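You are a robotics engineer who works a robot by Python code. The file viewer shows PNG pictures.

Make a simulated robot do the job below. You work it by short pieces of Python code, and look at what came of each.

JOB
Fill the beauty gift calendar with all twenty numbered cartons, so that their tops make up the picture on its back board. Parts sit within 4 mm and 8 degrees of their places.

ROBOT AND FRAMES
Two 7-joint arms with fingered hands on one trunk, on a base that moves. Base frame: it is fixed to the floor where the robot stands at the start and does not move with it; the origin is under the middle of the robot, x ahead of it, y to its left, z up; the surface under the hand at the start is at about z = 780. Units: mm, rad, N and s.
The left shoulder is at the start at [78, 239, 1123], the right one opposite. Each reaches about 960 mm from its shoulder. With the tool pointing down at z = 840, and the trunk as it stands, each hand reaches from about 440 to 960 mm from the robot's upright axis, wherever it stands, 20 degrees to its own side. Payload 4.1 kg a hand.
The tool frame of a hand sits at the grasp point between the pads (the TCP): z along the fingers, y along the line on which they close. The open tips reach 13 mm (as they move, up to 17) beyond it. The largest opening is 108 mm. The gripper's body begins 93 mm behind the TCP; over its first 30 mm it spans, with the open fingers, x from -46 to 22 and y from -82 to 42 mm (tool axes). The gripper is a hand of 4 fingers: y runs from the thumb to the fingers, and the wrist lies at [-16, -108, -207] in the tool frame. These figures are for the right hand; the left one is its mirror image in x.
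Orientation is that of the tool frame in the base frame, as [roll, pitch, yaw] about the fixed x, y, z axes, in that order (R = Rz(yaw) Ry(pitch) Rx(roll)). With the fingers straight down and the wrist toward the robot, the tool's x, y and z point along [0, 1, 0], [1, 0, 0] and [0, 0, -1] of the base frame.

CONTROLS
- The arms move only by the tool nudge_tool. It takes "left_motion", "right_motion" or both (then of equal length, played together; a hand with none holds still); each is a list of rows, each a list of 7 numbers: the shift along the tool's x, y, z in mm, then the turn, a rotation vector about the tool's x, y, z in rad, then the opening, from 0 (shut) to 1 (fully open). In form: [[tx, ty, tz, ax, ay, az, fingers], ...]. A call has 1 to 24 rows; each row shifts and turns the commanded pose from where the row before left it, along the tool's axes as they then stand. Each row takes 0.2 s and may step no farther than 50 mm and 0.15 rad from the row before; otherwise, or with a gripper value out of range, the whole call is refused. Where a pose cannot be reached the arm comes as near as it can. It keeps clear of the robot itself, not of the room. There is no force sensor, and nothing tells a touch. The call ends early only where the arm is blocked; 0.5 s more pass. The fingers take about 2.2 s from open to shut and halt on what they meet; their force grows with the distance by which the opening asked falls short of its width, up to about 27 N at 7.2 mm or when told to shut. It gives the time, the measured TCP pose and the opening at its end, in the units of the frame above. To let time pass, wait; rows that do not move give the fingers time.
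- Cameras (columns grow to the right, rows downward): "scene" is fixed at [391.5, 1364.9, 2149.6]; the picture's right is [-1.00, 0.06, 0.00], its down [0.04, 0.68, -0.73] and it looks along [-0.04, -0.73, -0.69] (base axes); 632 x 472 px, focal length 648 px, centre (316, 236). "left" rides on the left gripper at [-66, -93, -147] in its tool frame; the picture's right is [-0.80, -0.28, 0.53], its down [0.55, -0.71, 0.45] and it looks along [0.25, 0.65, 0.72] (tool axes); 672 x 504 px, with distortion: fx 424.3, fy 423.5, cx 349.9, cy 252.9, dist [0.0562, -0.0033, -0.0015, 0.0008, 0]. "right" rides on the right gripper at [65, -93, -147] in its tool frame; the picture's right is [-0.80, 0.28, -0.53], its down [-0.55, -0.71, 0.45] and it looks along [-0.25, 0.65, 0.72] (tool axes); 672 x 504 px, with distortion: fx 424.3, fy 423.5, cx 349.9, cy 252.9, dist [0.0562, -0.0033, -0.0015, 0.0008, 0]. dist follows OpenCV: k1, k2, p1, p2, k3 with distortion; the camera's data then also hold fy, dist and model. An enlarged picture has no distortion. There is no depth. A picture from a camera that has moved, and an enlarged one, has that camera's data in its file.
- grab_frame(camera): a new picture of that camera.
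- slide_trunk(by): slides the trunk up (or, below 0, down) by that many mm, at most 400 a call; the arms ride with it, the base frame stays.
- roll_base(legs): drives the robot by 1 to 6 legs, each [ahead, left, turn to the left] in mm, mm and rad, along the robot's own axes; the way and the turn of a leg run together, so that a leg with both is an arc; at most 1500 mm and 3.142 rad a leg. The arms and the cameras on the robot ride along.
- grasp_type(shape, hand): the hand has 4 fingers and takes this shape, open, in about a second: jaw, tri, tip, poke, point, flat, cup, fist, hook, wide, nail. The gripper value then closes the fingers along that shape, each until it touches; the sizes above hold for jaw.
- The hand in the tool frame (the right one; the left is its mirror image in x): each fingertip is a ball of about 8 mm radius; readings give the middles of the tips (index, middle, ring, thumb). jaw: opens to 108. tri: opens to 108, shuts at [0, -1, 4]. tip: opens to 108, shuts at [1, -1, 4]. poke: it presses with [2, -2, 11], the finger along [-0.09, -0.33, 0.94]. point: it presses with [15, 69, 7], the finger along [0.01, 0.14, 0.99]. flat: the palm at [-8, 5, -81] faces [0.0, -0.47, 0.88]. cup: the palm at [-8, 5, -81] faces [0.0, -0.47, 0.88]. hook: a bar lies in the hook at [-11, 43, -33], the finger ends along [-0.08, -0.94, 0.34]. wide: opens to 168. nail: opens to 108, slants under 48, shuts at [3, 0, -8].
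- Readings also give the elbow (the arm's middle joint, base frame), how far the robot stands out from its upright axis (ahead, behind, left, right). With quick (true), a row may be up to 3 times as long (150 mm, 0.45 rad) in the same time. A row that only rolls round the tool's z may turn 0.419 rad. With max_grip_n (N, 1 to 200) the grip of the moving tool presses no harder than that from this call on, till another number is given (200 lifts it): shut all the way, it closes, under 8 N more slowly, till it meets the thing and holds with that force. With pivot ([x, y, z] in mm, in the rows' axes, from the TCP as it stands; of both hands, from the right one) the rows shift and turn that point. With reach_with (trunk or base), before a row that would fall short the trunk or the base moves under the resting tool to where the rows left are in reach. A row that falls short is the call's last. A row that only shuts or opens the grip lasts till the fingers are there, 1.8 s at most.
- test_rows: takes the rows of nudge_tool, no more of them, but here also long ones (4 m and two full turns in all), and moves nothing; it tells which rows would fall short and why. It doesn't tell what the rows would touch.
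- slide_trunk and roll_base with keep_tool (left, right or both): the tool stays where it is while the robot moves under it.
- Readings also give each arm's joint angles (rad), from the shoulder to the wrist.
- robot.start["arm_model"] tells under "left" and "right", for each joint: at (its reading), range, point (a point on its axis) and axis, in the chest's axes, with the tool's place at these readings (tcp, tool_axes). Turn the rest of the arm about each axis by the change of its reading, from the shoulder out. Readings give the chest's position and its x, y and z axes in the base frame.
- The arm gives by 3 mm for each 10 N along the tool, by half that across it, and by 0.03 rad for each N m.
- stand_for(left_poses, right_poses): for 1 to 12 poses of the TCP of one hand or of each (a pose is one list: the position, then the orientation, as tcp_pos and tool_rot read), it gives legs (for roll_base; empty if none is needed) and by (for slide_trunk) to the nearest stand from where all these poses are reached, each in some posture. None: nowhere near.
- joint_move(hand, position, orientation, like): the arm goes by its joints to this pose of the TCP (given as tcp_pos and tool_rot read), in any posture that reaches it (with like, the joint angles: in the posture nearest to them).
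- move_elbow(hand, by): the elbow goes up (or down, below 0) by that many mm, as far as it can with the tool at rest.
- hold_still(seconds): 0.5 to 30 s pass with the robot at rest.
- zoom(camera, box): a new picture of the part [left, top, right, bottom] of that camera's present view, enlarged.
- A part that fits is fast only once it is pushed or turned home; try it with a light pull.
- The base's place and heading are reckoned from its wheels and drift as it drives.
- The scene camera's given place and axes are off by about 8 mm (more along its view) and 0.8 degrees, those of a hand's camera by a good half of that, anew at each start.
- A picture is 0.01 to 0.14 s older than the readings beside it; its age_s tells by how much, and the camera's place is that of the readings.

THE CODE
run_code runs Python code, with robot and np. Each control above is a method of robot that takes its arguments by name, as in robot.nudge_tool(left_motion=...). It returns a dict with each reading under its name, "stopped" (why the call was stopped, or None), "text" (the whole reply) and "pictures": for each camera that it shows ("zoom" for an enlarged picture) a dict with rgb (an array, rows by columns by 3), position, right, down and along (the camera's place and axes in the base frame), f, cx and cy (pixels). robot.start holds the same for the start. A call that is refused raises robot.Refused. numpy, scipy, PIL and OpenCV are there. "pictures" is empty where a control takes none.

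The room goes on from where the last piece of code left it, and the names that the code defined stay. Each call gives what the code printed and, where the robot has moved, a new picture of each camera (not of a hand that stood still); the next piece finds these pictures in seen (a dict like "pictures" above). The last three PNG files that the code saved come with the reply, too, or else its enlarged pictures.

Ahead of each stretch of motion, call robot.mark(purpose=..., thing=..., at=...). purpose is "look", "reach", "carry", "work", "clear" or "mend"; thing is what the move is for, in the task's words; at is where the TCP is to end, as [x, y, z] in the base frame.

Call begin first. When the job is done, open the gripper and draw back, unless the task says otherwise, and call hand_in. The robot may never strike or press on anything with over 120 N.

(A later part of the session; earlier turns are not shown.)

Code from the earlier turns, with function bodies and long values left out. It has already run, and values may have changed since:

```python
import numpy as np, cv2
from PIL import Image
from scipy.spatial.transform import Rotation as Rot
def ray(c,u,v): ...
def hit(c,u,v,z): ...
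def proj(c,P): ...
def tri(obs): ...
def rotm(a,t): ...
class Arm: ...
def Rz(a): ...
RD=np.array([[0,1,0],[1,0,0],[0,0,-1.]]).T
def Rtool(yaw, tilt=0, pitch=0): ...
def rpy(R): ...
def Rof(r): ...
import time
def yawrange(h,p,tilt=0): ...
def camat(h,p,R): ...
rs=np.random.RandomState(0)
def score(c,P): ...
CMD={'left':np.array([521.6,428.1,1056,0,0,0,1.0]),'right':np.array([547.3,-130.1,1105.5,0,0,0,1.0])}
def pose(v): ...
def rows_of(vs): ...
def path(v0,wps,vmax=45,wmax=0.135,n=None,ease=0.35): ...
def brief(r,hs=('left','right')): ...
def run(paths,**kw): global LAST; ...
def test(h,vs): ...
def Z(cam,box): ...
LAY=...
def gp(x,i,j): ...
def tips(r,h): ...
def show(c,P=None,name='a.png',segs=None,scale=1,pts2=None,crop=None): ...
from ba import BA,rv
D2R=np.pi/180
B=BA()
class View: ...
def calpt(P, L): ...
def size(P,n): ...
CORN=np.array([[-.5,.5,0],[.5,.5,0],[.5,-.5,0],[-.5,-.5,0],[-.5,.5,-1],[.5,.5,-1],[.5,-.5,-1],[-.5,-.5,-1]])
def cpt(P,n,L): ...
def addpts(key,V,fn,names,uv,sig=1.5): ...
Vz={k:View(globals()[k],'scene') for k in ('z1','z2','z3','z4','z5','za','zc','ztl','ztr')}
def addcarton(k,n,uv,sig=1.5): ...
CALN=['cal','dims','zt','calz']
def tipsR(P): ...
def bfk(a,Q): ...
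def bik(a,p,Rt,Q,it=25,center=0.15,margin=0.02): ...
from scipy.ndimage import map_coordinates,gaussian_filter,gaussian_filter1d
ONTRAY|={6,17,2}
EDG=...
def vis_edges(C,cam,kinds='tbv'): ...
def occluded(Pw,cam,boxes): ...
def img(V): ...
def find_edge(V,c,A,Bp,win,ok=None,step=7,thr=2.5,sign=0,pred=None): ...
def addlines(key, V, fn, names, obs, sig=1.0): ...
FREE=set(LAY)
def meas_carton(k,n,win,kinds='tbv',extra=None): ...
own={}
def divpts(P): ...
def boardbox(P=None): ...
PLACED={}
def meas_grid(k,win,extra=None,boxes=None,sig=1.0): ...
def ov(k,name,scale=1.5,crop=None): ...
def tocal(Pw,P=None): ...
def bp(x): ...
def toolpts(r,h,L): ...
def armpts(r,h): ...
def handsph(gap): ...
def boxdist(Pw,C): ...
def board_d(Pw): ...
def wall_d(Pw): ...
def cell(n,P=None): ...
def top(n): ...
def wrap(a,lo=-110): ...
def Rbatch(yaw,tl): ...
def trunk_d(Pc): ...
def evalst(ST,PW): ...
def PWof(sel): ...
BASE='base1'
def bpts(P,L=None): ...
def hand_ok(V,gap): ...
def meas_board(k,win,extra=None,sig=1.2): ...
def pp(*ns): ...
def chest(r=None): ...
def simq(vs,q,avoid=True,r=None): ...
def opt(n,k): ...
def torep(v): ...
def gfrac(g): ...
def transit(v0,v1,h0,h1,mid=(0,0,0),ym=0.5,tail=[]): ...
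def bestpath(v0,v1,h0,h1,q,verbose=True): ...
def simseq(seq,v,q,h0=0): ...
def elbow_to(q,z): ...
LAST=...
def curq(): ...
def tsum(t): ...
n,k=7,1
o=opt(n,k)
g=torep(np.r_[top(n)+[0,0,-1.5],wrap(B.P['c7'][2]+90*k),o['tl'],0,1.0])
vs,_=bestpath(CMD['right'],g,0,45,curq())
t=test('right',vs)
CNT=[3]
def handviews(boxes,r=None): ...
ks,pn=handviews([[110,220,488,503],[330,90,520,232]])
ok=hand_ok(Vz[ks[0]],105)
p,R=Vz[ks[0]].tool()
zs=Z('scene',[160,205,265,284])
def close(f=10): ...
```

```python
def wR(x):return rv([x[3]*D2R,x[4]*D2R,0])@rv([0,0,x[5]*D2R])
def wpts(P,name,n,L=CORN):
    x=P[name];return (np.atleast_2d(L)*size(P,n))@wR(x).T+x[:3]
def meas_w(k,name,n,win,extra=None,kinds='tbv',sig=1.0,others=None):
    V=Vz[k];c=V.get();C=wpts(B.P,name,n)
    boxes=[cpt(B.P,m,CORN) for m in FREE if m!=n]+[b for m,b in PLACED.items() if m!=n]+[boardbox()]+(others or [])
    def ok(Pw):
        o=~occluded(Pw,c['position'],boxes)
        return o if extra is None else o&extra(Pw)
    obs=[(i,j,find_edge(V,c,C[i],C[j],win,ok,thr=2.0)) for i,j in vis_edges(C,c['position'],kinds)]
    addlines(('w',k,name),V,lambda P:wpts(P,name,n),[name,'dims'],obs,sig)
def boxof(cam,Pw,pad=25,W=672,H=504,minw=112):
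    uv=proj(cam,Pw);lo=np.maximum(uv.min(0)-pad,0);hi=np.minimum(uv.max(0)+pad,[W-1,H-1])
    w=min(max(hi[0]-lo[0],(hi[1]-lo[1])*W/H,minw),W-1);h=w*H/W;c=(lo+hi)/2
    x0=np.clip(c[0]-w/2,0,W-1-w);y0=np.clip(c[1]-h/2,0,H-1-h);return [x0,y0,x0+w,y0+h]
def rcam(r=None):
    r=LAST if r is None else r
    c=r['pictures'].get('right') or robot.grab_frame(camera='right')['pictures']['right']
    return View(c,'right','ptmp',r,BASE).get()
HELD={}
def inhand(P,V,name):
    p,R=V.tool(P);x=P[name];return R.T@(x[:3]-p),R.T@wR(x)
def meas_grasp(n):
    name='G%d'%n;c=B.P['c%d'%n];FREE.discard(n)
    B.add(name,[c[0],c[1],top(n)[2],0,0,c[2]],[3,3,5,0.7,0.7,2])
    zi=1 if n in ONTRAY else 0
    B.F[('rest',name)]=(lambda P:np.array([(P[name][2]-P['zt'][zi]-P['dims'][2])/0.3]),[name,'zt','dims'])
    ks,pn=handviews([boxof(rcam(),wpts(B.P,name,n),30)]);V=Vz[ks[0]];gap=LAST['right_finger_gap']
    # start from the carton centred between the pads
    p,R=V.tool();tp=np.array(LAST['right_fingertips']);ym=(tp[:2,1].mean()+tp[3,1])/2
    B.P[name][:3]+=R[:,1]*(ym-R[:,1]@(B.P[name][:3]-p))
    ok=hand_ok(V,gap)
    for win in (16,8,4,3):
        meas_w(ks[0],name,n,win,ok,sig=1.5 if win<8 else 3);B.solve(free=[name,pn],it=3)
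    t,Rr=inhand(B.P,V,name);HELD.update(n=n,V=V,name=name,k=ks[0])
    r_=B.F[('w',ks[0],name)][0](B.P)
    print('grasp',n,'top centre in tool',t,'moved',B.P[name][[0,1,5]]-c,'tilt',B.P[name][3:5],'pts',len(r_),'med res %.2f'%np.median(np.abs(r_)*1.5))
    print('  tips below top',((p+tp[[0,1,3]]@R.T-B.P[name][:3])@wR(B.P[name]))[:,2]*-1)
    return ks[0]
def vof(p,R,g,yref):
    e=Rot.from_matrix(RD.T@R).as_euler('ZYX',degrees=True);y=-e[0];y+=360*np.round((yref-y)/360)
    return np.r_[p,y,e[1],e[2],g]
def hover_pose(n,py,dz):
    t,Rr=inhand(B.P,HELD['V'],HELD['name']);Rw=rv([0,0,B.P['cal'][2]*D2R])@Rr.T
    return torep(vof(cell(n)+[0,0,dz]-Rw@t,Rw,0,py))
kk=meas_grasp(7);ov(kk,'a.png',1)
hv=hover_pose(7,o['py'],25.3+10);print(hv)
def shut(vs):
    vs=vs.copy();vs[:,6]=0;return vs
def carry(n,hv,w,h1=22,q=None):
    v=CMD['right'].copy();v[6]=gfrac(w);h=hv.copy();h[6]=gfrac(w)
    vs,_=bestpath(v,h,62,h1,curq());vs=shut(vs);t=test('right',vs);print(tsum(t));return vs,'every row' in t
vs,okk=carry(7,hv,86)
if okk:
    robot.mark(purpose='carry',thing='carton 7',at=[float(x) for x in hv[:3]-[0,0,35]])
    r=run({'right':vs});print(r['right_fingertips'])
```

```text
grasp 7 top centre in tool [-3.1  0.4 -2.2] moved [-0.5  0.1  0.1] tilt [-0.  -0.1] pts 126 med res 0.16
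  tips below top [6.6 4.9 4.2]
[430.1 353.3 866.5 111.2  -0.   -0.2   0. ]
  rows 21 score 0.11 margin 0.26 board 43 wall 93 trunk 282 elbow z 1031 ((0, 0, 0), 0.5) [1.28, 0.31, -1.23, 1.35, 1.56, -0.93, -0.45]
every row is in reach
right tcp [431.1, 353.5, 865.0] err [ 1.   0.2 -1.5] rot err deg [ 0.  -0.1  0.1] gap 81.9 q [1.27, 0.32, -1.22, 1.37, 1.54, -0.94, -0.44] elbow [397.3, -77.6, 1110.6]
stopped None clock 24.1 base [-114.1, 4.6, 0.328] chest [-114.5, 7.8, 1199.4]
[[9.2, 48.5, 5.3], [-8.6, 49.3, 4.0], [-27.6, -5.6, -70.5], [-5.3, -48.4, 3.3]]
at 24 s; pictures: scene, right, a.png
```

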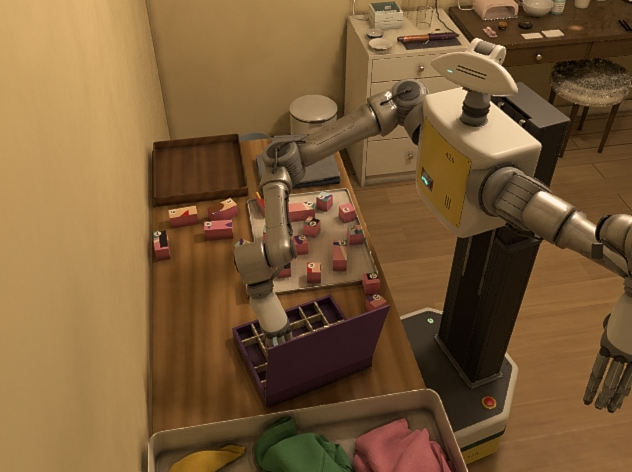

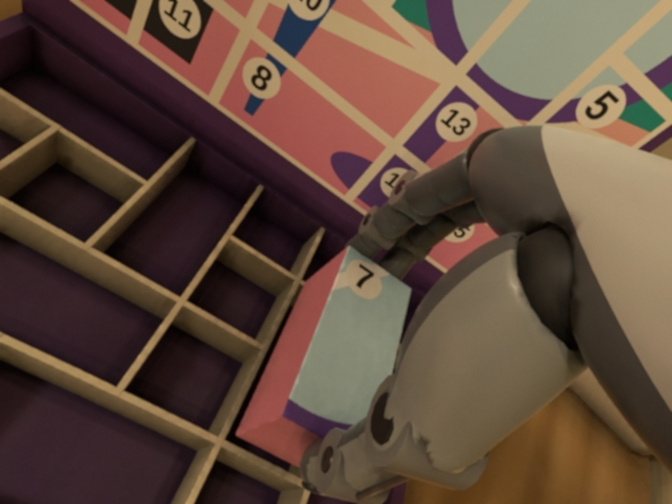

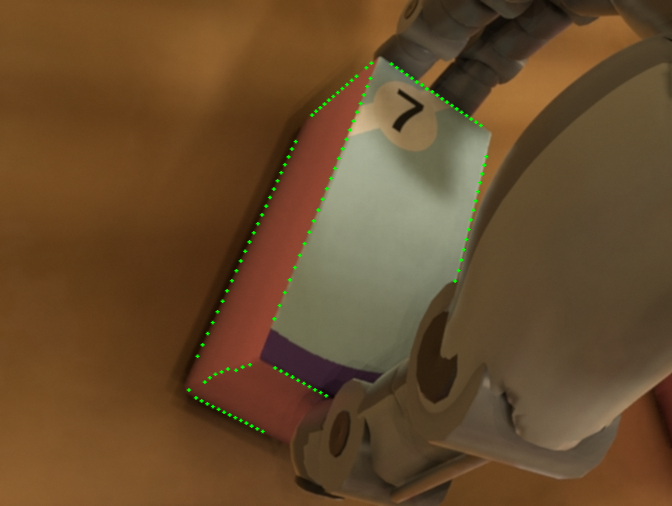

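```python
def meas_placed(k,win,extra,others):
    for m in PLACED:meas_w(k,'S%d'%m,m,win,extra,kinds='t',others=others,sig=1.5)
def meas_hover(n,tag='H'):
    name='%s%d'%(tag,n);t0,R0_=inhand(B.P,HELD['V'],HELD['name']);cam=rcam();gap=LAST['right_finger_gap']
    Vt=View(cam,'right','ptmp',LAST,BASE);p,R=Vt.tool();Rw=R@R0_
    yaw=np.degrees(np.arctan2(Rw[1,0],Rw[0,0]));rr=Rot.from_matrix(Rw@rv([0,0,-yaw*D2R])).as_rotvec()/D2R
    B.add(name,np.r_[p+R@t0,rr[:2],yaw],[8,8,8,5,5,5])
    ks,pn=handviews([boxof(cam,wpts(B.P,name,n),45),[0,90,420,405],[40,188,460,503],[100,0,560,345]]);V=Vz[ks[0]];Vg,gn=HELD['V'],HELD['name']
    def link(P):
        ta,Ra=inhand(P,Vg,gn);tb,Rb=inhand(P,V,name)
        return np.r_[(tb-ta)/0.8,cv2.Rodrigues(Rb@Ra.T)[0].ravel()/D2R/1.5]
    B.F[('link',name)]=(link,[name,gn,pn,Vg.pose])
    ok=hand_ok(V,gap)
    for win in (10,5,3,2.5):
        C=wpts(B.P,name,n)
        meas_w(ks[0],name,n,win*1.4,ok,sig=1.2 if win<8 else 3)
        for k in ks[1:3]:meas_grid(k,win,ok,[C],sig=1.2 if win<8 else 2.5)
        meas_board(ks[3],win,lambda Pw:ok(Pw)&~occluded(Pw,V.get()['position'],[C]+list(PLACED.values())),sig=2)
        if win<8:
            for k in ks[1:3]:meas_placed(k,win,ok,[C])
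        B.solve(free=[name,pn],it=3)
    o=[]
    for key in B.F:
        if key[1] in ks and (key[0]!='w' or key[2]==name):r_=B.F[key][0](B.P);o.append('%s:%d/%.2f'%(key[0],len(r_),np.median(np.abs(r_))))
    print('hover',n,' '.join(o),'pose corr',B.P[pn].round(2).tolist(),'slip',(link(B.P)*[.8,.8,.8,1.5,1.5,1.5]).round(1).tolist())
    HELD.update(HV=V,hname=name,hks=ks);report_pose(name,n);return ks
def report_pose(name,n):
    c0=tocal(cell(n))[0];T=tocal(wpts(B.P,name,n,[[0,0,0],[0,0,-1]]))
    print('  %s top off (u,v,z)'%name,(T[0]-c0).round(2).tolist(),'bottom off',(T[1]-c0)[:2].round(2).tolist(),'bottom over dividers %.1f'%T[1][2],'yaw off %.2f'%((B.P[name][5]-B.P['cal'][2]+180)%360-180),'sd',B.sd[name].round(2).tolist() if name in B.sd else '')
B.add('ptmp',np.zeros(6),[1e-3]*6)
ks=meas_hover(7)
B.solve(it=3);report_pose('H7',7);pp('right','dims','zt','calz','base1','cal','bpic')
Image.fromarray(np.hstack([ov(ks[0],None,1),ov(ks[2],None,1)])).save('a.png')
```

```text
hover 7 w:129/0.29 g:351/0.17 g:312/0.14 b:152/0.17 pose corr [0.68, -1.08, 1.3, 0.11, 0.03, 0.0] slip [1.5, 1.2, 1.0, 0.8, 1.1, -0.1]
  H7 top off (u,v,z) [-0.25, -0.21, 34.05] bottom off [-0.97, -0.74] bottom over dividers 8.8 yaw off 0.22 sd [0.07, 0.12, 0.21, 0.13, 0.13, 0.09]
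  H7 top off (u,v,z) [-0.18, -0.18, 33.93] bottom off [-0.93, -0.72] bottom over dividers 8.6 yaw off 0.22 sd [0.68, 0.71, 0.64, 0.14, 0.13, 0.14]
right [-2.02, -0.61, 3.09, -0.2, 0.15, 0.19] [0.43, 0.44, 0.51, 0.08, 0.08, 0.08]
dims [46.02, 6.3, 43.78] [0.07, 0.04, 0.08]
zt [781.94, 784.61] [0.66, 0.93]
calz [32.74, 3.07, 4.0] [0.24, 0.02, 2.0]
base1 [-0.03, 0.47, 0.34] [0.51, 1.18, 0.11]
cal [373.94, 312.24, 21.41] [0.64, 0.68, 0.11]
bpic [-0.17, 119.92, 24.01, 11.97, 46.04, 46.06, 6.25] [0.09, 0.28, 0.22, 0.1, 0.08, 0.09, 0.06]
at 24 s; pictures: a.png
```

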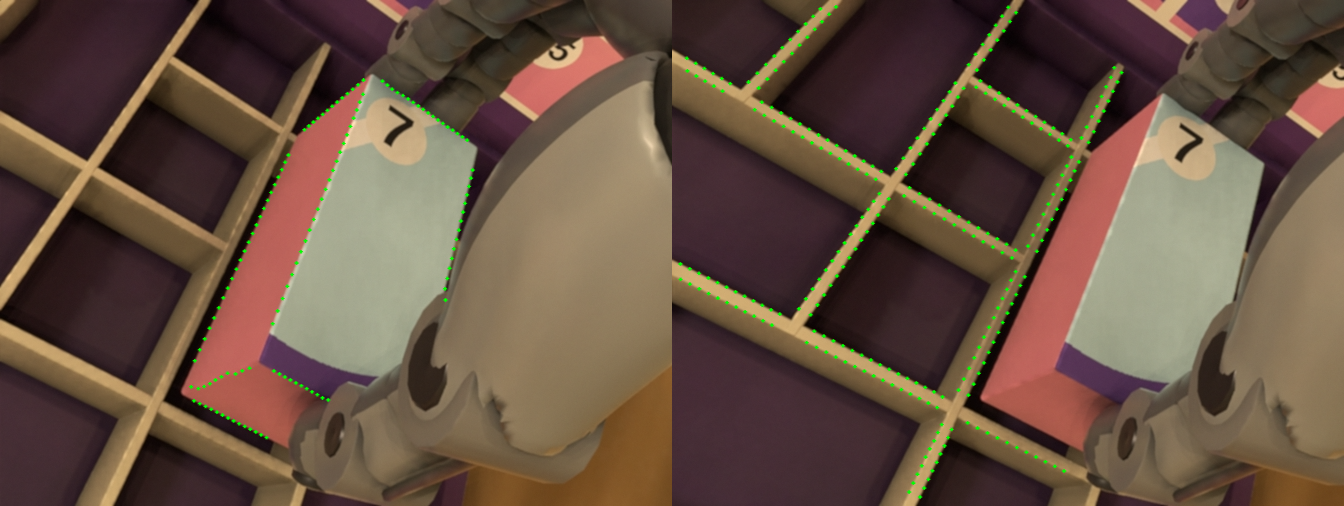

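```python
def release_dz(n):
    # how far above its seat the carton must be let go so that the tips stay over what lies beside it
    V=HELD['HV'];x=B.P[HELD['hname']];p,R=V.tool();tp=np.array(LAST['right_fingertips'])[[0,1,3]]
    Rc_=rv([0,0,B.P['cal'][2]*D2R]);need=0.6
    for ext in (0,7):
        t2=tp+np.outer(np.sign(tp[:,1]),[0,ext,0]);W=((p+t2@R.T-x[:3])@wR(x))@Rc_.T+cell(n)
        for w in W:
            need=max(need,calpt(B.P,[0,0,0,0,0])[0,2]+7.5+1.0-w[2])
            for m in PLACED:
                d=np.linalg.norm(np.maximum(np.abs(((w-cell(m))@Rc_)[:2])-size(B.P,m)[:2]/2-1.5,0))
                if d<8.5:need=max(need,cell(m)[2]+np.sqrt(8.5**2-d*d)-w[2])
    return need
def insert_path(n,dz):
    x=B.P[HELD['hname']];Rw=rv([0,0,B.P['cal'][2]*D2R]);dR=Rw@wR(x).T
    b=rv([0,0,-B.P[BASE][2]*D2R]);pt,_=HELD['HV'].tool()
    v0=CMD['right'].copy();p0,R0_=pose(v0)
    pn=cell(n)+[0,0,dz]+dR@(pt-x[:3]);v1=vof(p0+b@(pn-pt),b@dR@b.T@R0_,0,v0[3])
    drop=v0[2]-v1[2];clear=tocal(wpts(B.P,HELD['hname'],n,CORN[4:]))[:,2].min()
    va=v1.copy();va[2]=v0[2]-max(1.0,min(clear-6,0.45*clear))
    m=max(2,int(np.ceil((va[2]-v1[2])/9)));vs=[v0,va]
    w=np.ones(m);w[0]=0.6;w[-1]=0.6
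    for s in np.cumsum(w)/w.sum():vs.append(va+(v1-va)*s)
    return np.array(vs)
dz=release_dz(7);vs=insert_path(7,dz);print(dz,vs)
r=run({'right':vs});print(r['right_fingertips'])
HELD['V'],HELD['name']=HELD['HV'],HELD['hname']
ks=meas_hover(7,'I');ov(ks[0],'a.png',1);None
```

```text
0.6 [[430.1 353.3 866.5 111.2  -0.   -0.2   0. ]
 [430.2 353.5 864.8 111.   -1.   -0.9   0. ]
 [430.2 353.5 858.8 111.   -1.   -0.9   0. ]
 [430.2 353.5 849.  111.   -1.   -0.9   0. ]
 [430.2 353.5 839.1 111.   -1.   -0.9   0. ]
 [430.2 353.5 833.2 111.   -1.   -0.9   0. ]]
right tcp [430.2, 353.4, 832.9] err [ 0.  -0.1 -0.3] rot err deg [-0.3  0.   0.1] gap 82.0 q [1.22, 0.3, -1.23, 1.35, 1.51, -0.9, -0.47] elbow [389.5, -75.9, 1085.6]
stopped None clock 25.6 base [-114.1, 4.6, 0.328] chest [-114.6, 8.0, 1199.4]
[[9.2, 48.5, 5.3], [-8.6, 49.3, 4.0], [-27.6, -5.6, -70.5], [-5.3, -48.4, 3.3]]
hover 7 w:112/0.31 g:370/0.20 g:309/0.23 b:109/0.15 pose corr [0.56, 0.46, -0.34, -0.01, -0.07, -0.01] slip [-1.0, 1.2, 2.2, -2.2, -3.1, -0.9]
  I7 top off (u,v,z) [1.03, 1.93, -1.59] bottom off [3.25, 3.31] bottom over dividers -26.8 yaw off 0.99 sd [0.08, 0.14, 0.25, 0.14, 0.14, 0.09]
at 26 s; pictures: scene, right, a.png
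```

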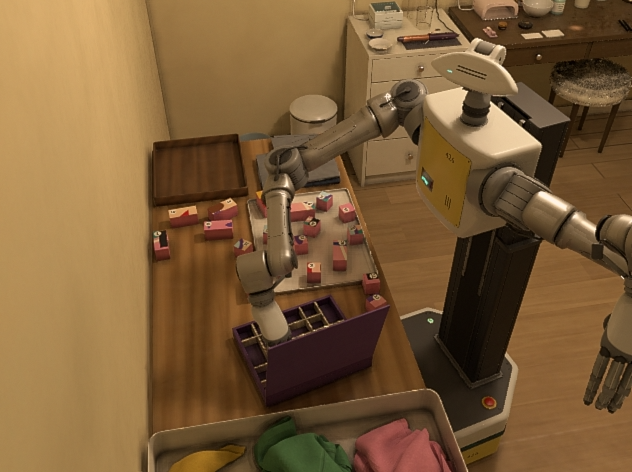

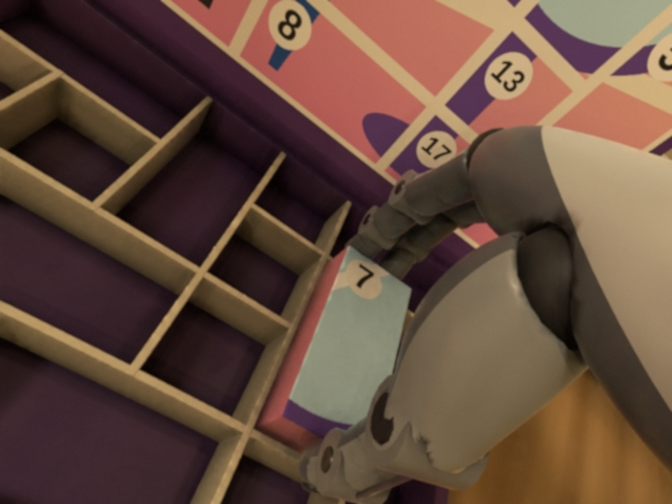

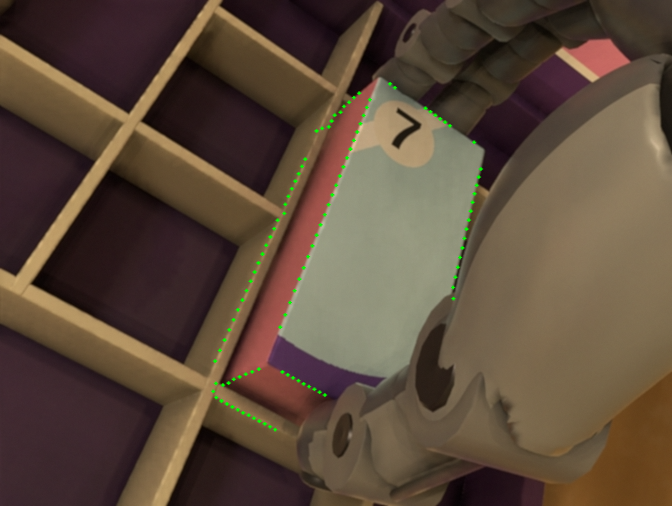

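```python
def dropkeys(f):
    for k in [k for k in B.F if f(k)]:del B.F[k]
dropkeys(lambda k:'I7' in k);del B.P['I7']
_mw=meas_w
def meas_w(k,name,n,win,extra=None,kinds='tbv',sig=1.0,others=None):
    def ex(Pw):
        L=tocal(Pw);o=~((np.abs(L[:,0])<150)&(np.abs(L[:,1])<125)&(L[:,2]<2))
        return o if extra is None else o&extra(Pw)
    _mw(k,name,n,win,ex,kinds,sig,others)
def release(n,w,extra=10):
    v=CMD['right'].copy();v1=v.copy();v1[6]=gfrac(w+extra)
    robot.mark(purpose='clear',thing='carton %d'%n,at=[float(x) for x in v[:3]+[0,0,45]])
    r=run({'right':np.array([v,v1])});print('tips',r['right_fingertips']);return r
def meas_seated(n):
    name='S%d'%n;cam=rcam();gap=LAST['right_finger_gap']
    B.add(name,np.r_[cell(n),0,0,B.P['cal'][2]],[3,3,4,3,3,3])
    ks,pn=handviews([boxof(cam,wpts(B.P,name,n),45),[0,90,420,405],[40,188,460,503],[100,0,560,345]]);V=Vz[ks[0]];ok=hand_ok(V,gap)
    for win in (9,5,3,2.5):
        C=wpts(B.P,name,n)
        for k in ks[1:3]:meas_grid(k,win,ok,[C],sig=1.2 if win<8 else 2.5)
        meas_board(ks[3],win,lambda Pw:ok(Pw)&~occluded(Pw,V.get()['position'],[C]+list(PLACED.values())),sig=2)
        if win<8:
            for k in ks[1:3]:meas_placed(k,win,ok,[C])
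        B.solve(free=[pn],it=3)
    for win in (14,7,4,3):
        meas_w(ks[0],name,n,win,ok,kinds='tv',sig=1.2 if win<8 else 3);B.solve(free=[name,pn],it=3)
    r_=B.F[('w',ks[0],name)][0](B.P)
    print('seated',n,'free fit: pts',len(r_),'med %.2f'%np.median(np.abs(r_)),'tilt',B.P[name][3:5]);report_pose(name,n)
    free=B.P[name].copy()
    B.F[('seat',name)]=(lambda P:np.r_[(P[name][2]-cell(n,P)[2])/0.3,P[name][3:5]/0.15],[name]+CALN)
    B.P[name][2:5]=[cell(n)[2],0,0];B.solve(free=[name,pn],it=4);r_=B.F[('w',ks[0],name)][0](B.P)
    print('  held to the floor: med %.2f'%np.median(np.abs(r_)));report_pose(name,n)
    PLACED[n]=wpts(B.P,name,n);return ks,free
r=release(7,86)
ks,fr=meas_seated(7);ov(ks[0],'a.png',1);None
```

```text
right tcp [430.5, 353.3, 833.4] err [ 0.3 -0.2  0.2] rot err deg [-0.3  0.   0.1] gap 99.6 q [1.22, 0.3, -1.23, 1.35, 1.51, -0.9, -0.47] elbow [391.8, -78.2, 1087.7]
stopped None clock 27.1 base [-114.1, 4.6, 0.328] chest [-114.7, 8.0, 1199.4]
tips [[10.4, 55.5, 4.0], [-9.7, 56.7, 3.8], [-26.8, -8.1, -60.5], [-7.4, -56.6, 2.9]]
seated 7 free fit: pts 77 med 0.16 tilt [ 0.3 -0.3]
  S7 top off (u,v,z) [0.86, -0.57, 0.4] bottom off [1.15, -0.42] bottom over dividers -24.9 yaw off 0.68 sd [0.14, 0.44, 0.65, 0.47, 0.31, 0.17]
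  held to the floor: med 0.19
  S7 top off (u,v,z) [0.82, -0.62, 0.45] bottom off [0.88, -0.54] bottom over dividers -24.9 yaw off 0.64 sd [0.07, 0.17, 0.23, 0.14, 0.13, 0.12]
at 27 s; pictures: scene, right, a.png
```

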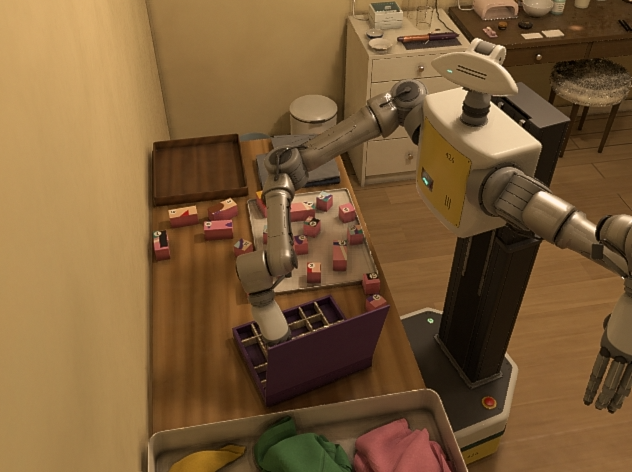

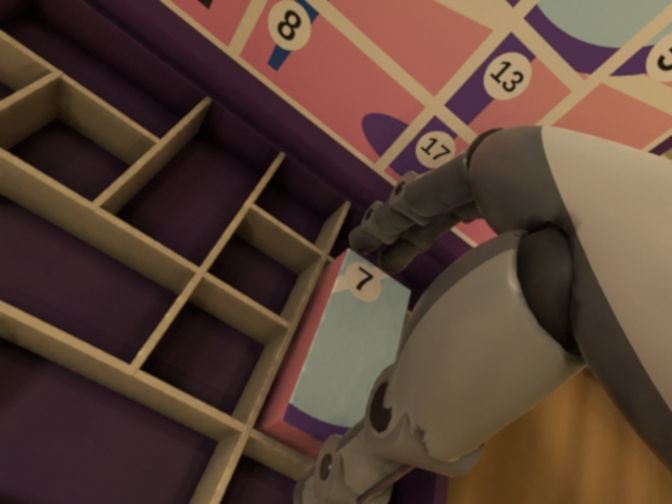

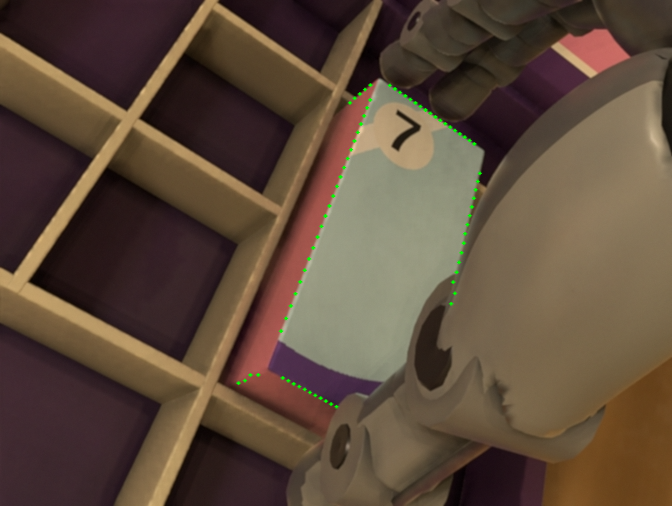

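```python
GAPMAX=108.5
TIPS={86:np.array([[9.9,49,5.0],[-9.5,49,3.6],[-5.8,-49,2.7]]),40:np.array([[10,27,5.5],[-10,27,5.5],[-3,-27,4]])}
def grasp_pose(n,k,tl,depth=5.2):
    o=opt(n,k);gy=o['gy']+((B.P['c%d'%n][2]+90*k-o['gy']+180)%360-180);R=Rtool(gy,tl);T=TIPS[round(o['w'])]@R.T
    mid=(T[:2].mean(0)*0.7+T[2]*0.3);xh=Rtool(gy)[:,0]
    p=top(n)-xh*(xh@mid);p[2]=top(n)[2]-depth-T[:,2].max()
    return torep(np.r_[p,gy,tl,0,gfrac(o['w']+20)])
class Stop(Exception):pass
def chk(r):
    if r['stopped'] or 'short' in r['text']:raise Stop(r['text'])
def reach(n,k,tl=None,h0=45,gap=None):
    o=opt(n,k);g=grasp_pose(n,k,o['tl'] if tl is None else tl)
    if gap:g[6]=gfrac(gap)
    vs,_=bestpath(CMD['right'],g,h0,45,curq());t=test('right',vs)
    if 'every row' not in t:raise Stop(t)
    robot.mark(purpose='reach',thing='carton %d'%n,at=[float(x) for x in g[:3]])
    r=run({'right':vs});chk(r);return r
def grip(n,k):
    v=CMD['right'].copy();e=np.array(LAST['right_tcp_pos'])-v[:3];w=opt(n,k)['w']
    if np.linalg.norm(e)>5:raise Stop('hand is off %s'%e)
    v1=v.copy();v1[6]=0
    if e[2]>1.0:v1[2]-=e[2]
    r=run({'right':np.array([v,v1])},max_grip_n=10);chk(r);print('tips',r['right_fingertips'])
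    if abs(r['right_finger_gap']-w)>5:raise Stop('gap')
    return meas_grasp(n)
def neighbours(n):
    c0,r0,w,h=LAY[n];return {own[i,j] for i in range(c0-1,c0+w+1) for j in range(r0-1,r0+h+1) if (i,j) in own}-{n}
def bring(n,k):
    o=opt(n,k);nb=neighbours(n)&set(PLACED)
    hv=hover_pose(n,o['py'],25.3+(23 if nb else 11));vs,okk=carry(n,hv,o['w'],12 if nb else 22)
    if not okk:raise Stop('carry')
    robot.mark(purpose='carry',thing='carton %d'%n,at=[float(x) for x in hv[:3]-[0,0,48 if nb else 36]])
    r=run({'right':vs});chk(r);print('tips',r['right_fingertips'])
    if abs(r['right_finger_gap']-o['w']+2)>5:raise Stop('gap')
    return meas_hover(n)
def montage(kk,name='a.png',s=0.7):
    ims=[cv2.resize(ov(k,None,1),None,fx=s,fy=s,interpolation=cv2.INTER_AREA) for k in kk];h=min(i.shape[0] for i in ims)
    Image.fromarray(np.hstack([i[:h] for i in ims])).save(name)
reach(10,0);kg=grip(10,0);ks=bring(10,0);montage([kg,ks[0],ks[2]])
```

```text
rows 10 score 0.12 margin 0.69 board 32 wall 161 trunk 275 elbow z 1087 ((0, 0, 0), 0.5) [0.98, 0.85, -1.08, 1.61, 1.8, -1.02, -0.54]
right tcp [500.8, 77.0, 820.4] err [ 0.   1.1 -2.6] rot err deg [-0.2 -0.1  0.1] gap 104.9 q [0.97, 0.84, -1.08, 1.61, 1.78, -1.02, -0.54] elbow [390.6, -305.4, 1088.7]
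stopped None clock 30.3 base [-114.1, 4.6, 0.328] chest [-114.9, 4.8, 1202.1]
right tcp [500.9, 76.9, 820.3] err [ 0.1  1.  -2.7] rot err deg [-0.2 -0.1 -0. ] gap 84.3 q [0.97, 0.84, -1.08, 1.61, 1.78, -1.02, -0.54] elbow [390.6, -305.4, 1088.7]
stopped None clock 31.6 base [-114.1, 4.6, 0.328] chest [-114.9, 4.9, 1202.1]
tips [[9.3, 51.1, 4.3], [-8.9, 51.2, 4.8], [-26.6, -8.1, -61.2], [-4.7, -46.7, 3.2]]
grasp 10 top centre in tool [ 2.6  2.9 -4.6] moved [-2.   3.3 -1.3] tilt [ 0.2 -1.4] pts 69 med res 0.30
  tips below top [ 7.3 12.6  9.6]
  rows 13 score 0.02 margin 0.50 board 20 wall 161 trunk 243 elbow z 1055 ((0, 0, 0), 0.5) [1.17, 0.1, -1.27, 1.39, 0.5, -1.24, 1.61]
every row is in reach
right tcp [426.7, 426.3, 874.0] err [ 0.4  0.8 -2.4] rot err deg [ 0.2  0.2 -0.1] gap 85.1 q [1.15, 0.1, -1.25, 1.41, 0.48, -1.26, 1.61] elbow [347.6, -21.4, 1047.7]
stopped None clock 34.7 base [-114.1, 4.6, 0.328] chest [-115.1, 7.1, 1200.1]
tips [[9.3, 50.2, 4.6], [-9.0, 50.0, 4.4], [-26.3, -5.4, -70.2], [-4.7, -46.7, 3.2]]
hover 10 w:49/0.95 g:12/0.13 b:194/0.10 pose corr [0.58, -0.04, 0.46, 0.03, -0.04, -0.04] slip [1.4, -0.1, -1.1, -1.6, -0.9, -2.4]
  H10 top off (u,v,z) [1.07, 1.36, 47.79] bottom off [2.67, 0.94] bottom over dividers 22.5 yaw off 1.81 sd [0.34, 0.13, 0.61, 0.52, 0.4, 0.21]
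at 35 s; pictures: scene, right, a.png
```

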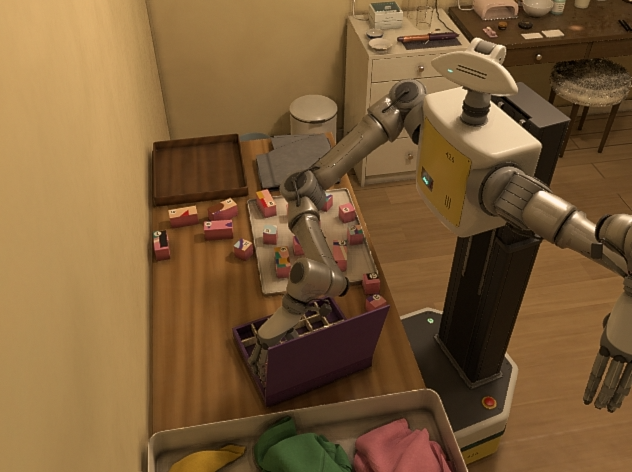

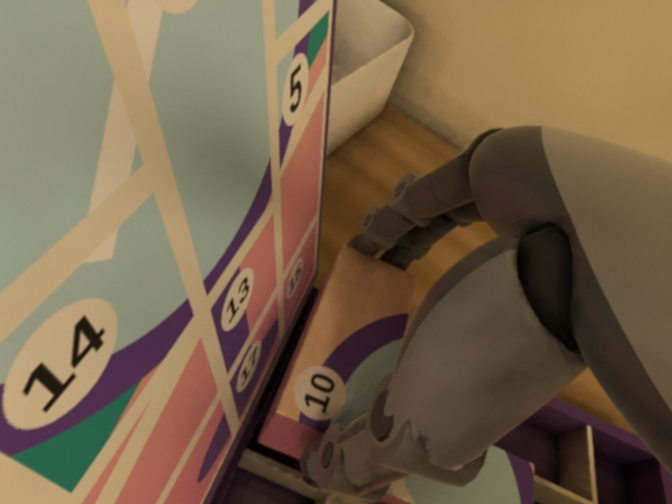

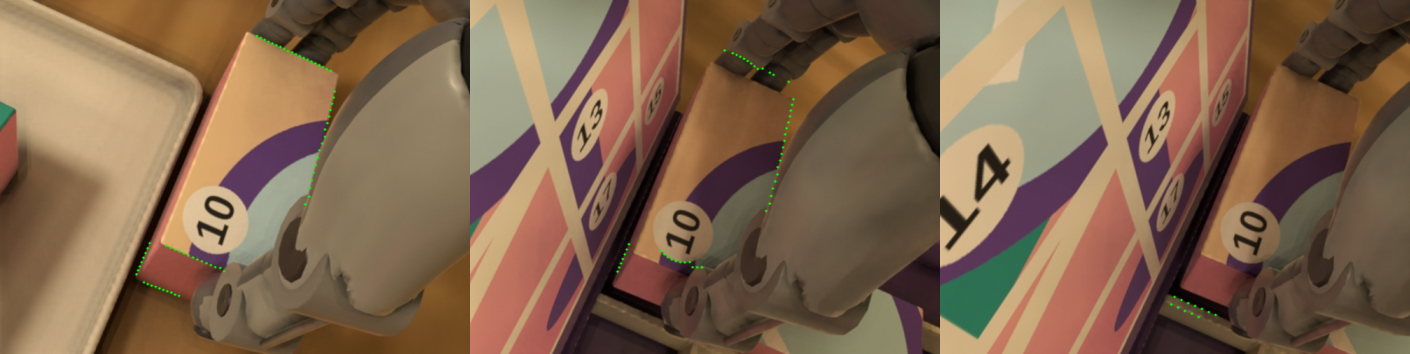

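```python
def vis_edges(C,cam,kinds='tbv'):
    cen=C.mean(0);fv=[]
    for k in range(4):
        m=(C[k]+C[(k+1)%4]+C[k+4]+C[(k+1)%4+4])/4;nn=(m-cen)/np.linalg.norm(m-cen);d=cam-m
        fv.append(nn@d/np.linalg.norm(d))
    out=[]
    for i,j,t,k in EDG:
        if t not in kinds:continue
        if t=='t' and not(0.005<fv[k]<0.03):out.append((i,j))
        if t=='b' and fv[k]>0.04:out.append((i,j))
        if t=='v' and max(fv[k],fv[k-1])>0.1:out.append((i,j))
    return out
def search_w(k,name,n,ok,sd=(2.5,2.5,2.5,4,4,3),kinds='tbv',N=2500):
    V=Vz[k];c=V.get();x0=B.P[name].copy();C=wpts(B.P,name,n);E=vis_edges(C,c['position'],kinds);sz=size(B.P,n)
    boxes=[cpt(B.P,m,CORN) for m in FREE if m!=n]+[b for m,b in PLACED.items() if m!=n]+[boardbox()]
    I_,J_,T_=[],[],[]
    for i,j in E:
        L=np.linalg.norm(np.diff(proj(c,C[[i,j]]),axis=0));ts=np.linspace(0.08,0.92,max(3,int(L/9)));Pw=C[i]+(C[j]-C[i])*ts[:,None];Lc=tocal(Pw)
        g=ok(Pw)&~occluded(Pw,c['position'],boxes)&~((np.abs(Lc[:,0])<150)&(np.abs(Lc[:,1])<125)&(Lc[:,2]<2))
        I_+=[i]*g.sum();J_+=[j]*g.sum();T_+=list(ts[g])
    I_,J_,T_=np.array(I_),np.array(J_),np.array(T_);L8=CORN*sz;sd=np.array(sd,float)
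    im=np.sqrt(V.c['rgb'].astype(np.float32)+10)*20;H,W=im.shape[:2]
    def score(X,G):
        R=Rot.from_rotvec(np.c_[X[:,3:5],0*X[:,0]]*D2R).as_matrix()@Rot.from_euler('z',X[:,5:6],degrees=True).as_matrix()
        uv=proj(c,(np.einsum('nij,kj->nki',R,L8)+X[:,None,:3]).reshape(-1,3)).reshape(len(X),8,2)
        d=uv[:,J_]-uv[:,I_];u=uv[:,I_]+d*T_[None,:,None];d/=np.linalg.norm(d,axis=2,keepdims=True)
        xi=np.clip(u[...,0].astype(int),0,W-1);yi=np.clip(u[...,1].astype(int),0,H-1);gx,gy=G[0][yi,xi],G[1][yi,xi]
        gn=np.linalg.norm(-gx*d[...,1:2]+gy*d[...,0:1],axis=2);gt=np.linalg.norm(gx*d[...,0:1]+gy*d[...,1:2],axis=2)
        return np.tanh(np.maximum(gn-1.5*gt,0)/G[2]).mean(1)-0.004*(((X-x0)/sd)**2).sum(1)
    X=x0+rs.randn(N,6)*sd*rs.uniform(0.2,1.2,(N,1));X[0]=x0
    for s,f in ((5,0.35),(4,0.25),(3,0.15),(2,0.08),(1.5,0.04),(1.5,0)):
        G=(gaussian_filter(im,(s,s,0),order=(0,1,0)),gaussian_filter(im,(s,s,0),order=(1,0,0)),12/s)
        sc=score(X,G);top_=X[np.argsort(-sc)[:40]]
        if f:X=np.vstack([top_,np.repeat(top_,N//40,0)+rs.randn(N//40*40,6)*sd*f])
    B.P[name][:]=top_[0];return sc.max()
def meas_hover(n,tag='H',reuse=None):
    name='%s%d'%(tag,n);t0,R0_=inhand(B.P,HELD['V'],HELD['name']);cam=rcam();gap=LAST['right_finger_gap']
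    dropkeys(lambda k:name in k)
    Vt=View(cam,'right','ptmp',LAST,BASE);p,R=Vt.tool();Rw=R@R0_
    yaw=np.degrees(np.arctan2(Rw[1,0],Rw[0,0]));rr=Rot.from_matrix(Rw@rv([0,0,-yaw*D2R])).as_rotvec()/D2R
    B.add(name,np.r_[p+R@t0,rr[:2],yaw],[8,8,8,8,8,8])
    ks,pn=reuse or handviews([boxof(cam,wpts(B.P,name,n),45),[0,90,420,405],[40,188,460,503],[100,0,560,345],[380,300,650,503]]);V=Vz[ks[0]];Vg,gn=HELD['V'],HELD['name']
    def link(P):
        ta,Ra=inhand(P,Vg,gn);tb,Rb=inhand(P,V,name)
        return np.r_[(tb-ta)/1.2,cv2.Rodrigues(Rb@Ra.T)[0].ravel()/D2R/2.5]
    B.F[('link',name)]=(link,[name,gn,pn,Vg.pose])
    ok=hand_ok(V,gap);sc=search_w(ks[0],name,n,ok)
    for win in (10,5,3,2.5):
        C=wpts(B.P,name,n);t1,R1=inhand(B.P,V,name)
        for k in ks[1:3]+ks[4:]:meas_grid(k,win,ok,[C],sig=1.2 if win<8 else 2.5)
        meas_board(ks[3],win,lambda Pw:ok(Pw)&~occluded(Pw,V.get()['position'],[C]+list(PLACED.values())),sig=2)
        if win<8:
            for k in ks[1:3]:meas_placed(k,win,ok,[C])
        B.solve(free=[pn],it=3)
        p,R=V.tool();Rw=R@R1;yaw=np.degrees(np.arctan2(Rw[1,0],Rw[0,0]));B.P[name][:]=np.r_[p+R@t1,(Rot.from_matrix(Rw@rv([0,0,-yaw*D2R])).as_rotvec()/D2R)[:2],yaw]
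    for win in (5,3.5,3):
        meas_w(ks[0],name,n,win,ok,sig=1.2);B.solve(free=[name,pn],it=3)
    o=[]
    for key in B.F:
        if key[1] in ks and (key[0]!='w' or key[2]==name):r_=B.F[key][0](B.P);o.append('%s:%d/%.2f'%(key[0],len(r_),np.median(np.abs(r_))))
    HELD['res']=np.median(np.abs(B.F[('w',ks[0],name)][0](B.P)))
    print('hover',n,'search %.2f'%sc,' '.join(o),'pose corr',B.P[pn].round(2).tolist(),'slip',(link(B.P)*[1.2,1.2,1.2,2.5,2.5,2.5]).round(1).tolist())
    HELD.update(HV=V,hname=name,hks=ks);report_pose(name,n);return ks
dropkeys(lambda k:k[1] in ks)
ok=hand_ok(Vz[kg],84)
for win in (4,3):meas_w(kg,'G10',10,win,ok,sig=1.5);B.solve(free=['G10',Vz[kg].pose],it=3)
print(B.P['G10'],inhand(B.P,Vz[kg],'G10')[0])
ks=meas_hover(10)
Image.fromarray(np.hstack([ov(ks[0],None,1),ov(ks[3],None,1)])).save('a.png')
```

```text
[498.8  83.5 825.7   0.2  -1.6  95.5] [ 2.7  2.9 -4.5]
hover 10 search 0.70 g:12/0.15 b:194/0.10 w:81/0.37 pose corr [0.58, -0.04, 0.47, 0.03, -0.03, -0.04] slip [-1.1, -2.6, 3.3, 0.3, -2.4, 0.5]
  H10 top off (u,v,z) [-1.43, 0.19, 42.87] bottom off [-1.78, -1.6] bottom over dividers 17.6 yaw off -0.49 sd [0.13, 0.1, 0.28, 0.34, 0.18, 0.16]
at 35 s; pictures: a.png
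```

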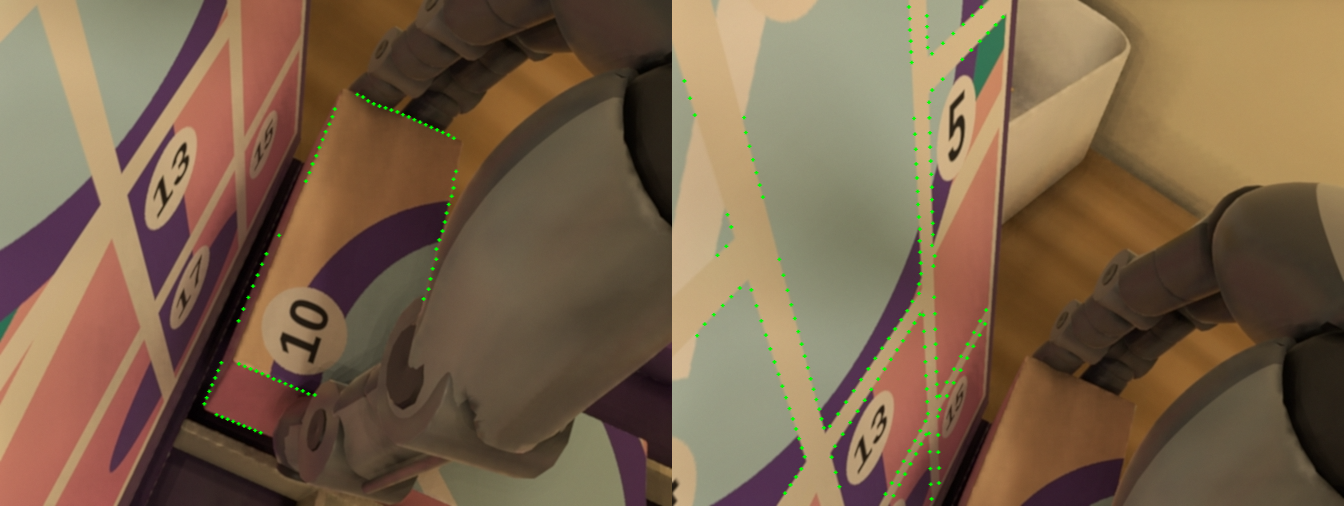

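```python
def cellsegs(n):
    c0,r0,w,h=LAY[n];t=1.5
    Q=calpt(B.P,[[c0,r0,t,-t,0],[c0+w,r0,-t,-t,0],[c0+w,r0+h,-t,t,0],[c0,r0+h,t,t,0]]);return [(Q[i],Q[(i+1)%4]) for i in range(4)]
V=Vz[ks[0]];C=wpts(B.P,'H10',10)
im=np.clip((V.c['rgb']/255.)**0.7*255,0,255).astype(np.uint8);c=dict(V.get());c['rgb']=im
i1=show(c,None,None,segs=[(C[i],C[j]) for i,j in vis_edges(C,c['position'])]+cellsegs(10),scale=1.6,crop=[130,60,500,500])
i2=show(c,None,None,scale=1.6,crop=[130,60,500,500])
Image.fromarray(np.hstack([i1,i2])).save('a.png')
```

```text
at 35 s; pictures: a.png
```

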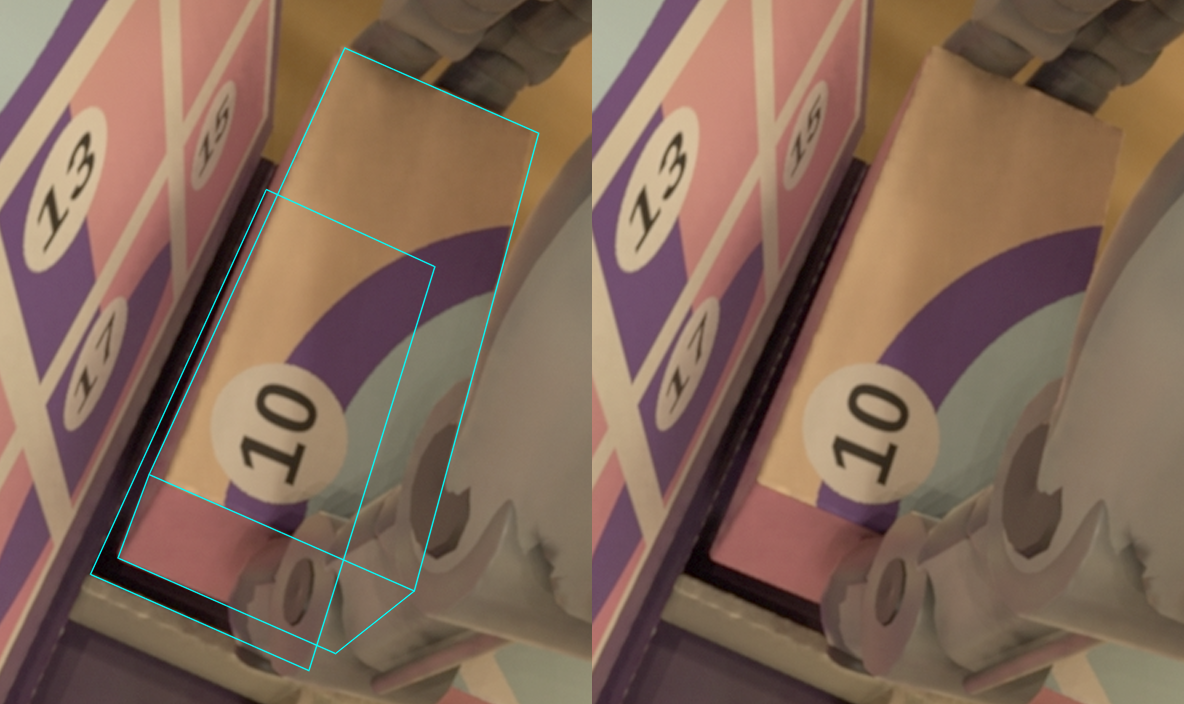

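```python
NRM=np.array([[0,1,0],[1,0,0],[0,-1,0],[-1,0,0.]])
def search_w(k,name,n,ok,sd=(2.5,2.5,2.5,5,5,3),kinds='tbv',N=4000):
    V=Vz[k];c=V.get();x0=B.P[name].copy();C=wpts(B.P,name,n);sz=size(B.P,n)
    boxes=[cpt(B.P,m,CORN) for m in FREE if m!=n]+[b for m,b in PLACED.items() if m!=n]+[boardbox()]
    I_,J_,T_,E_,W_=[],[],[],[],[]
    for e,(i,j,t,f) in enumerate(EDG):
        if t not in kinds:continue
        L=np.linalg.norm(np.diff(proj(c,C[[i,j]]),axis=0));m=max(3,int(L/14));ts=np.linspace(0.08,0.92,m);Pw=C[i]+(C[j]-C[i])*ts[:,None];Lc=tocal(Pw)
        g=ok(Pw)&~occluded(Pw,c['position'],boxes)&~((np.abs(Lc[:,0])<150)&(np.abs(Lc[:,1])<125)&(Lc[:,2]<2))
        I_+=[i]*g.sum();J_+=[j]*g.sum();T_+=list(ts[g]);E_+=[e]*g.sum()
    I_,J_,T_,E_=map(np.array,(I_,J_,T_,E_));L8=CORN*sz;sd=np.array(sd,float)
    im=np.sqrt(V.c['rgb'].astype(np.float32)+10)*20;H,W=im.shape[:2];n0=len(I_)*0.6
    def score(X,G):
        R=Rot.from_rotvec(np.c_[X[:,3:5],0*X[:,0]]*D2R).as_matrix()@Rot.from_euler('z',X[:,5:6],degrees=True).as_matrix()
        uv=proj(c,(np.einsum('nij,kj->nki',R,L8)+X[:,None,:3]).reshape(-1,3)).reshape(len(X),8,2)
        cl=np.einsum('nji,nj->ni',R,c['position']-X[:,:3]);fv=(cl@NRM.T-np.abs(NRM)@sz/2)/np.linalg.norm(cl,axis=1)[:,None]
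        vb=np.clip((fv-0.02)/0.04,0,1);vis=np.c_[np.ones_like(vb),vb,np.maximum(vb,np.roll(vb,1,1))][:,E_]
        d=uv[:,J_]-uv[:,I_];u=uv[:,I_]+d*T_[None,:,None];d/=np.linalg.norm(d,axis=2,keepdims=True)
        xi=np.clip(u[...,0].astype(int),0,W-1);yi=np.clip(u[...,1].astype(int),0,H-1);gx,gy=G[0][yi,xi],G[1][yi,xi]
        gn=np.linalg.norm(-gx*d[...,1:2]+gy*d[...,0:1],axis=2);gt=np.linalg.norm(gx*d[...,0:1]+gy*d[...,1:2],axis=2)
        return ((np.tanh(np.maximum(gn-2*gt,0)/G[2])-0.3)*vis).sum(1)/n0+0.3-0.003*(((X-x0)/sd)**2).sum(1)
    X=x0+rs.randn(N,6)*sd*rs.uniform(0.2,1.3,(N,1));X[0]=x0
    for s,f in ((4,0.4),(3,0.3),(2.5,0.2),(2,0.15),(2,0.1),(1.5,0.06),(1.5,0.03),(1.5,0)):
        G=(gaussian_filter(im,(s,s,0),order=(0,1,0)),gaussian_filter(im,(s,s,0),order=(1,0,0)),7/s)
        sc=score(X,G);top_=X[np.argsort(-sc)[:80]]
        if f:
            m=N//80*80;dd=(top_[rs.randint(80,size=m)]-top_[rs.randint(80,size=m)])*rs.uniform(0,0.8,(m,1))
            X=np.vstack([top_,np.repeat(top_,N//80,0)+dd+rs.randn(m,6)*sd*f*rs.uniform(0.1,1,(m,1))])
    B.P[name][:]=top_[0];return sc.max()
def drawfit(k,name,n,cellto=True,s=1.0):
    V=Vz[k];C=wpts(B.P,name,n);c=dict(V.get());c['rgb']=np.clip((V.c['rgb']/255.)**0.75*255,0,255).astype(np.uint8)
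    uv=proj(c,C);lo=np.maximum(uv.min(0)-35,0);hi=np.minimum(uv.max(0)+35,[672,504])
    im=show(c,None,None,scale=s)
    for i,j in vis_edges(C,c['position']):
        a_,b_=(uv[[i,j]])*s-0.5
        for t in np.linspace(0,1,int(np.linalg.norm(b_-a_)/12)+2):cv2.circle(im,tuple(int(round(x*16)) for x in a_+(b_-a_)*t),17,(0,255,255),-1,cv2.LINE_AA,4)
    if cellto:
        for A_,B_ in cellsegs(n):
            for u in proj(c,np.linspace(A_,B_,12))*s-0.5:cv2.circle(im,tuple(int(round(x*16)) for x in u),14,(0,255,0),-1,cv2.LINE_AA,4)
    return im[:,int(lo[0]*s):int(hi[0]*s)]
def side(ims,name='a.png'):
    h=min(i.shape[0] for i in ims);Image.fromarray(np.hstack([i[:h] for i in ims])).save(name)
def refit_grasp(n,kg):
    name='G%d'%n;V=Vz[kg];ok=hand_ok(V,LAST['right_finger_gap']);sc=search_w(kg,name,n,ok,sd=(2.5,2.5,1,1.5,1.5,2))
    for win in (4,3):meas_w(kg,name,n,win,ok,sig=1.5);B.solve(free=[name,V.pose],it=3)
    return sc
print(refit_grasp(10,kg),B.P['G10'],inhand(B.P,Vz[kg],'G10')[0])
t=time.time();ks=meas_hover(10,reuse=(ks,Vz[ks[0]].pose));print(time.time()-t)
side([drawfit(kg,'G10',10,False,1.3),drawfit(ks[0],'H10',10,True,1.3)])
```

```text
1.0799870896758983 [499.6  83.8 825.6   0.1   0.3  96.8] [ 1.7  3.2 -4.3]
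hover 10 search 1.02 g:12/0.15 b:194/0.10 w:110/0.23 pose corr [0.58, -0.04, 0.47, 0.03, -0.03, -0.04] slip [-1.2, -2.6, 3.3, 0.5, -0.8, -0.4]
  H10 top off (u,v,z) [-1.1, -0.77, 42.32] bottom off [-1.37, 0.16] bottom over dividers 17.0 yaw off 1.74 sd [0.13, 0.1, 0.28, 0.15, 0.14, 0.12]
3.3568694591522217
at 35 s; pictures: a.png
```

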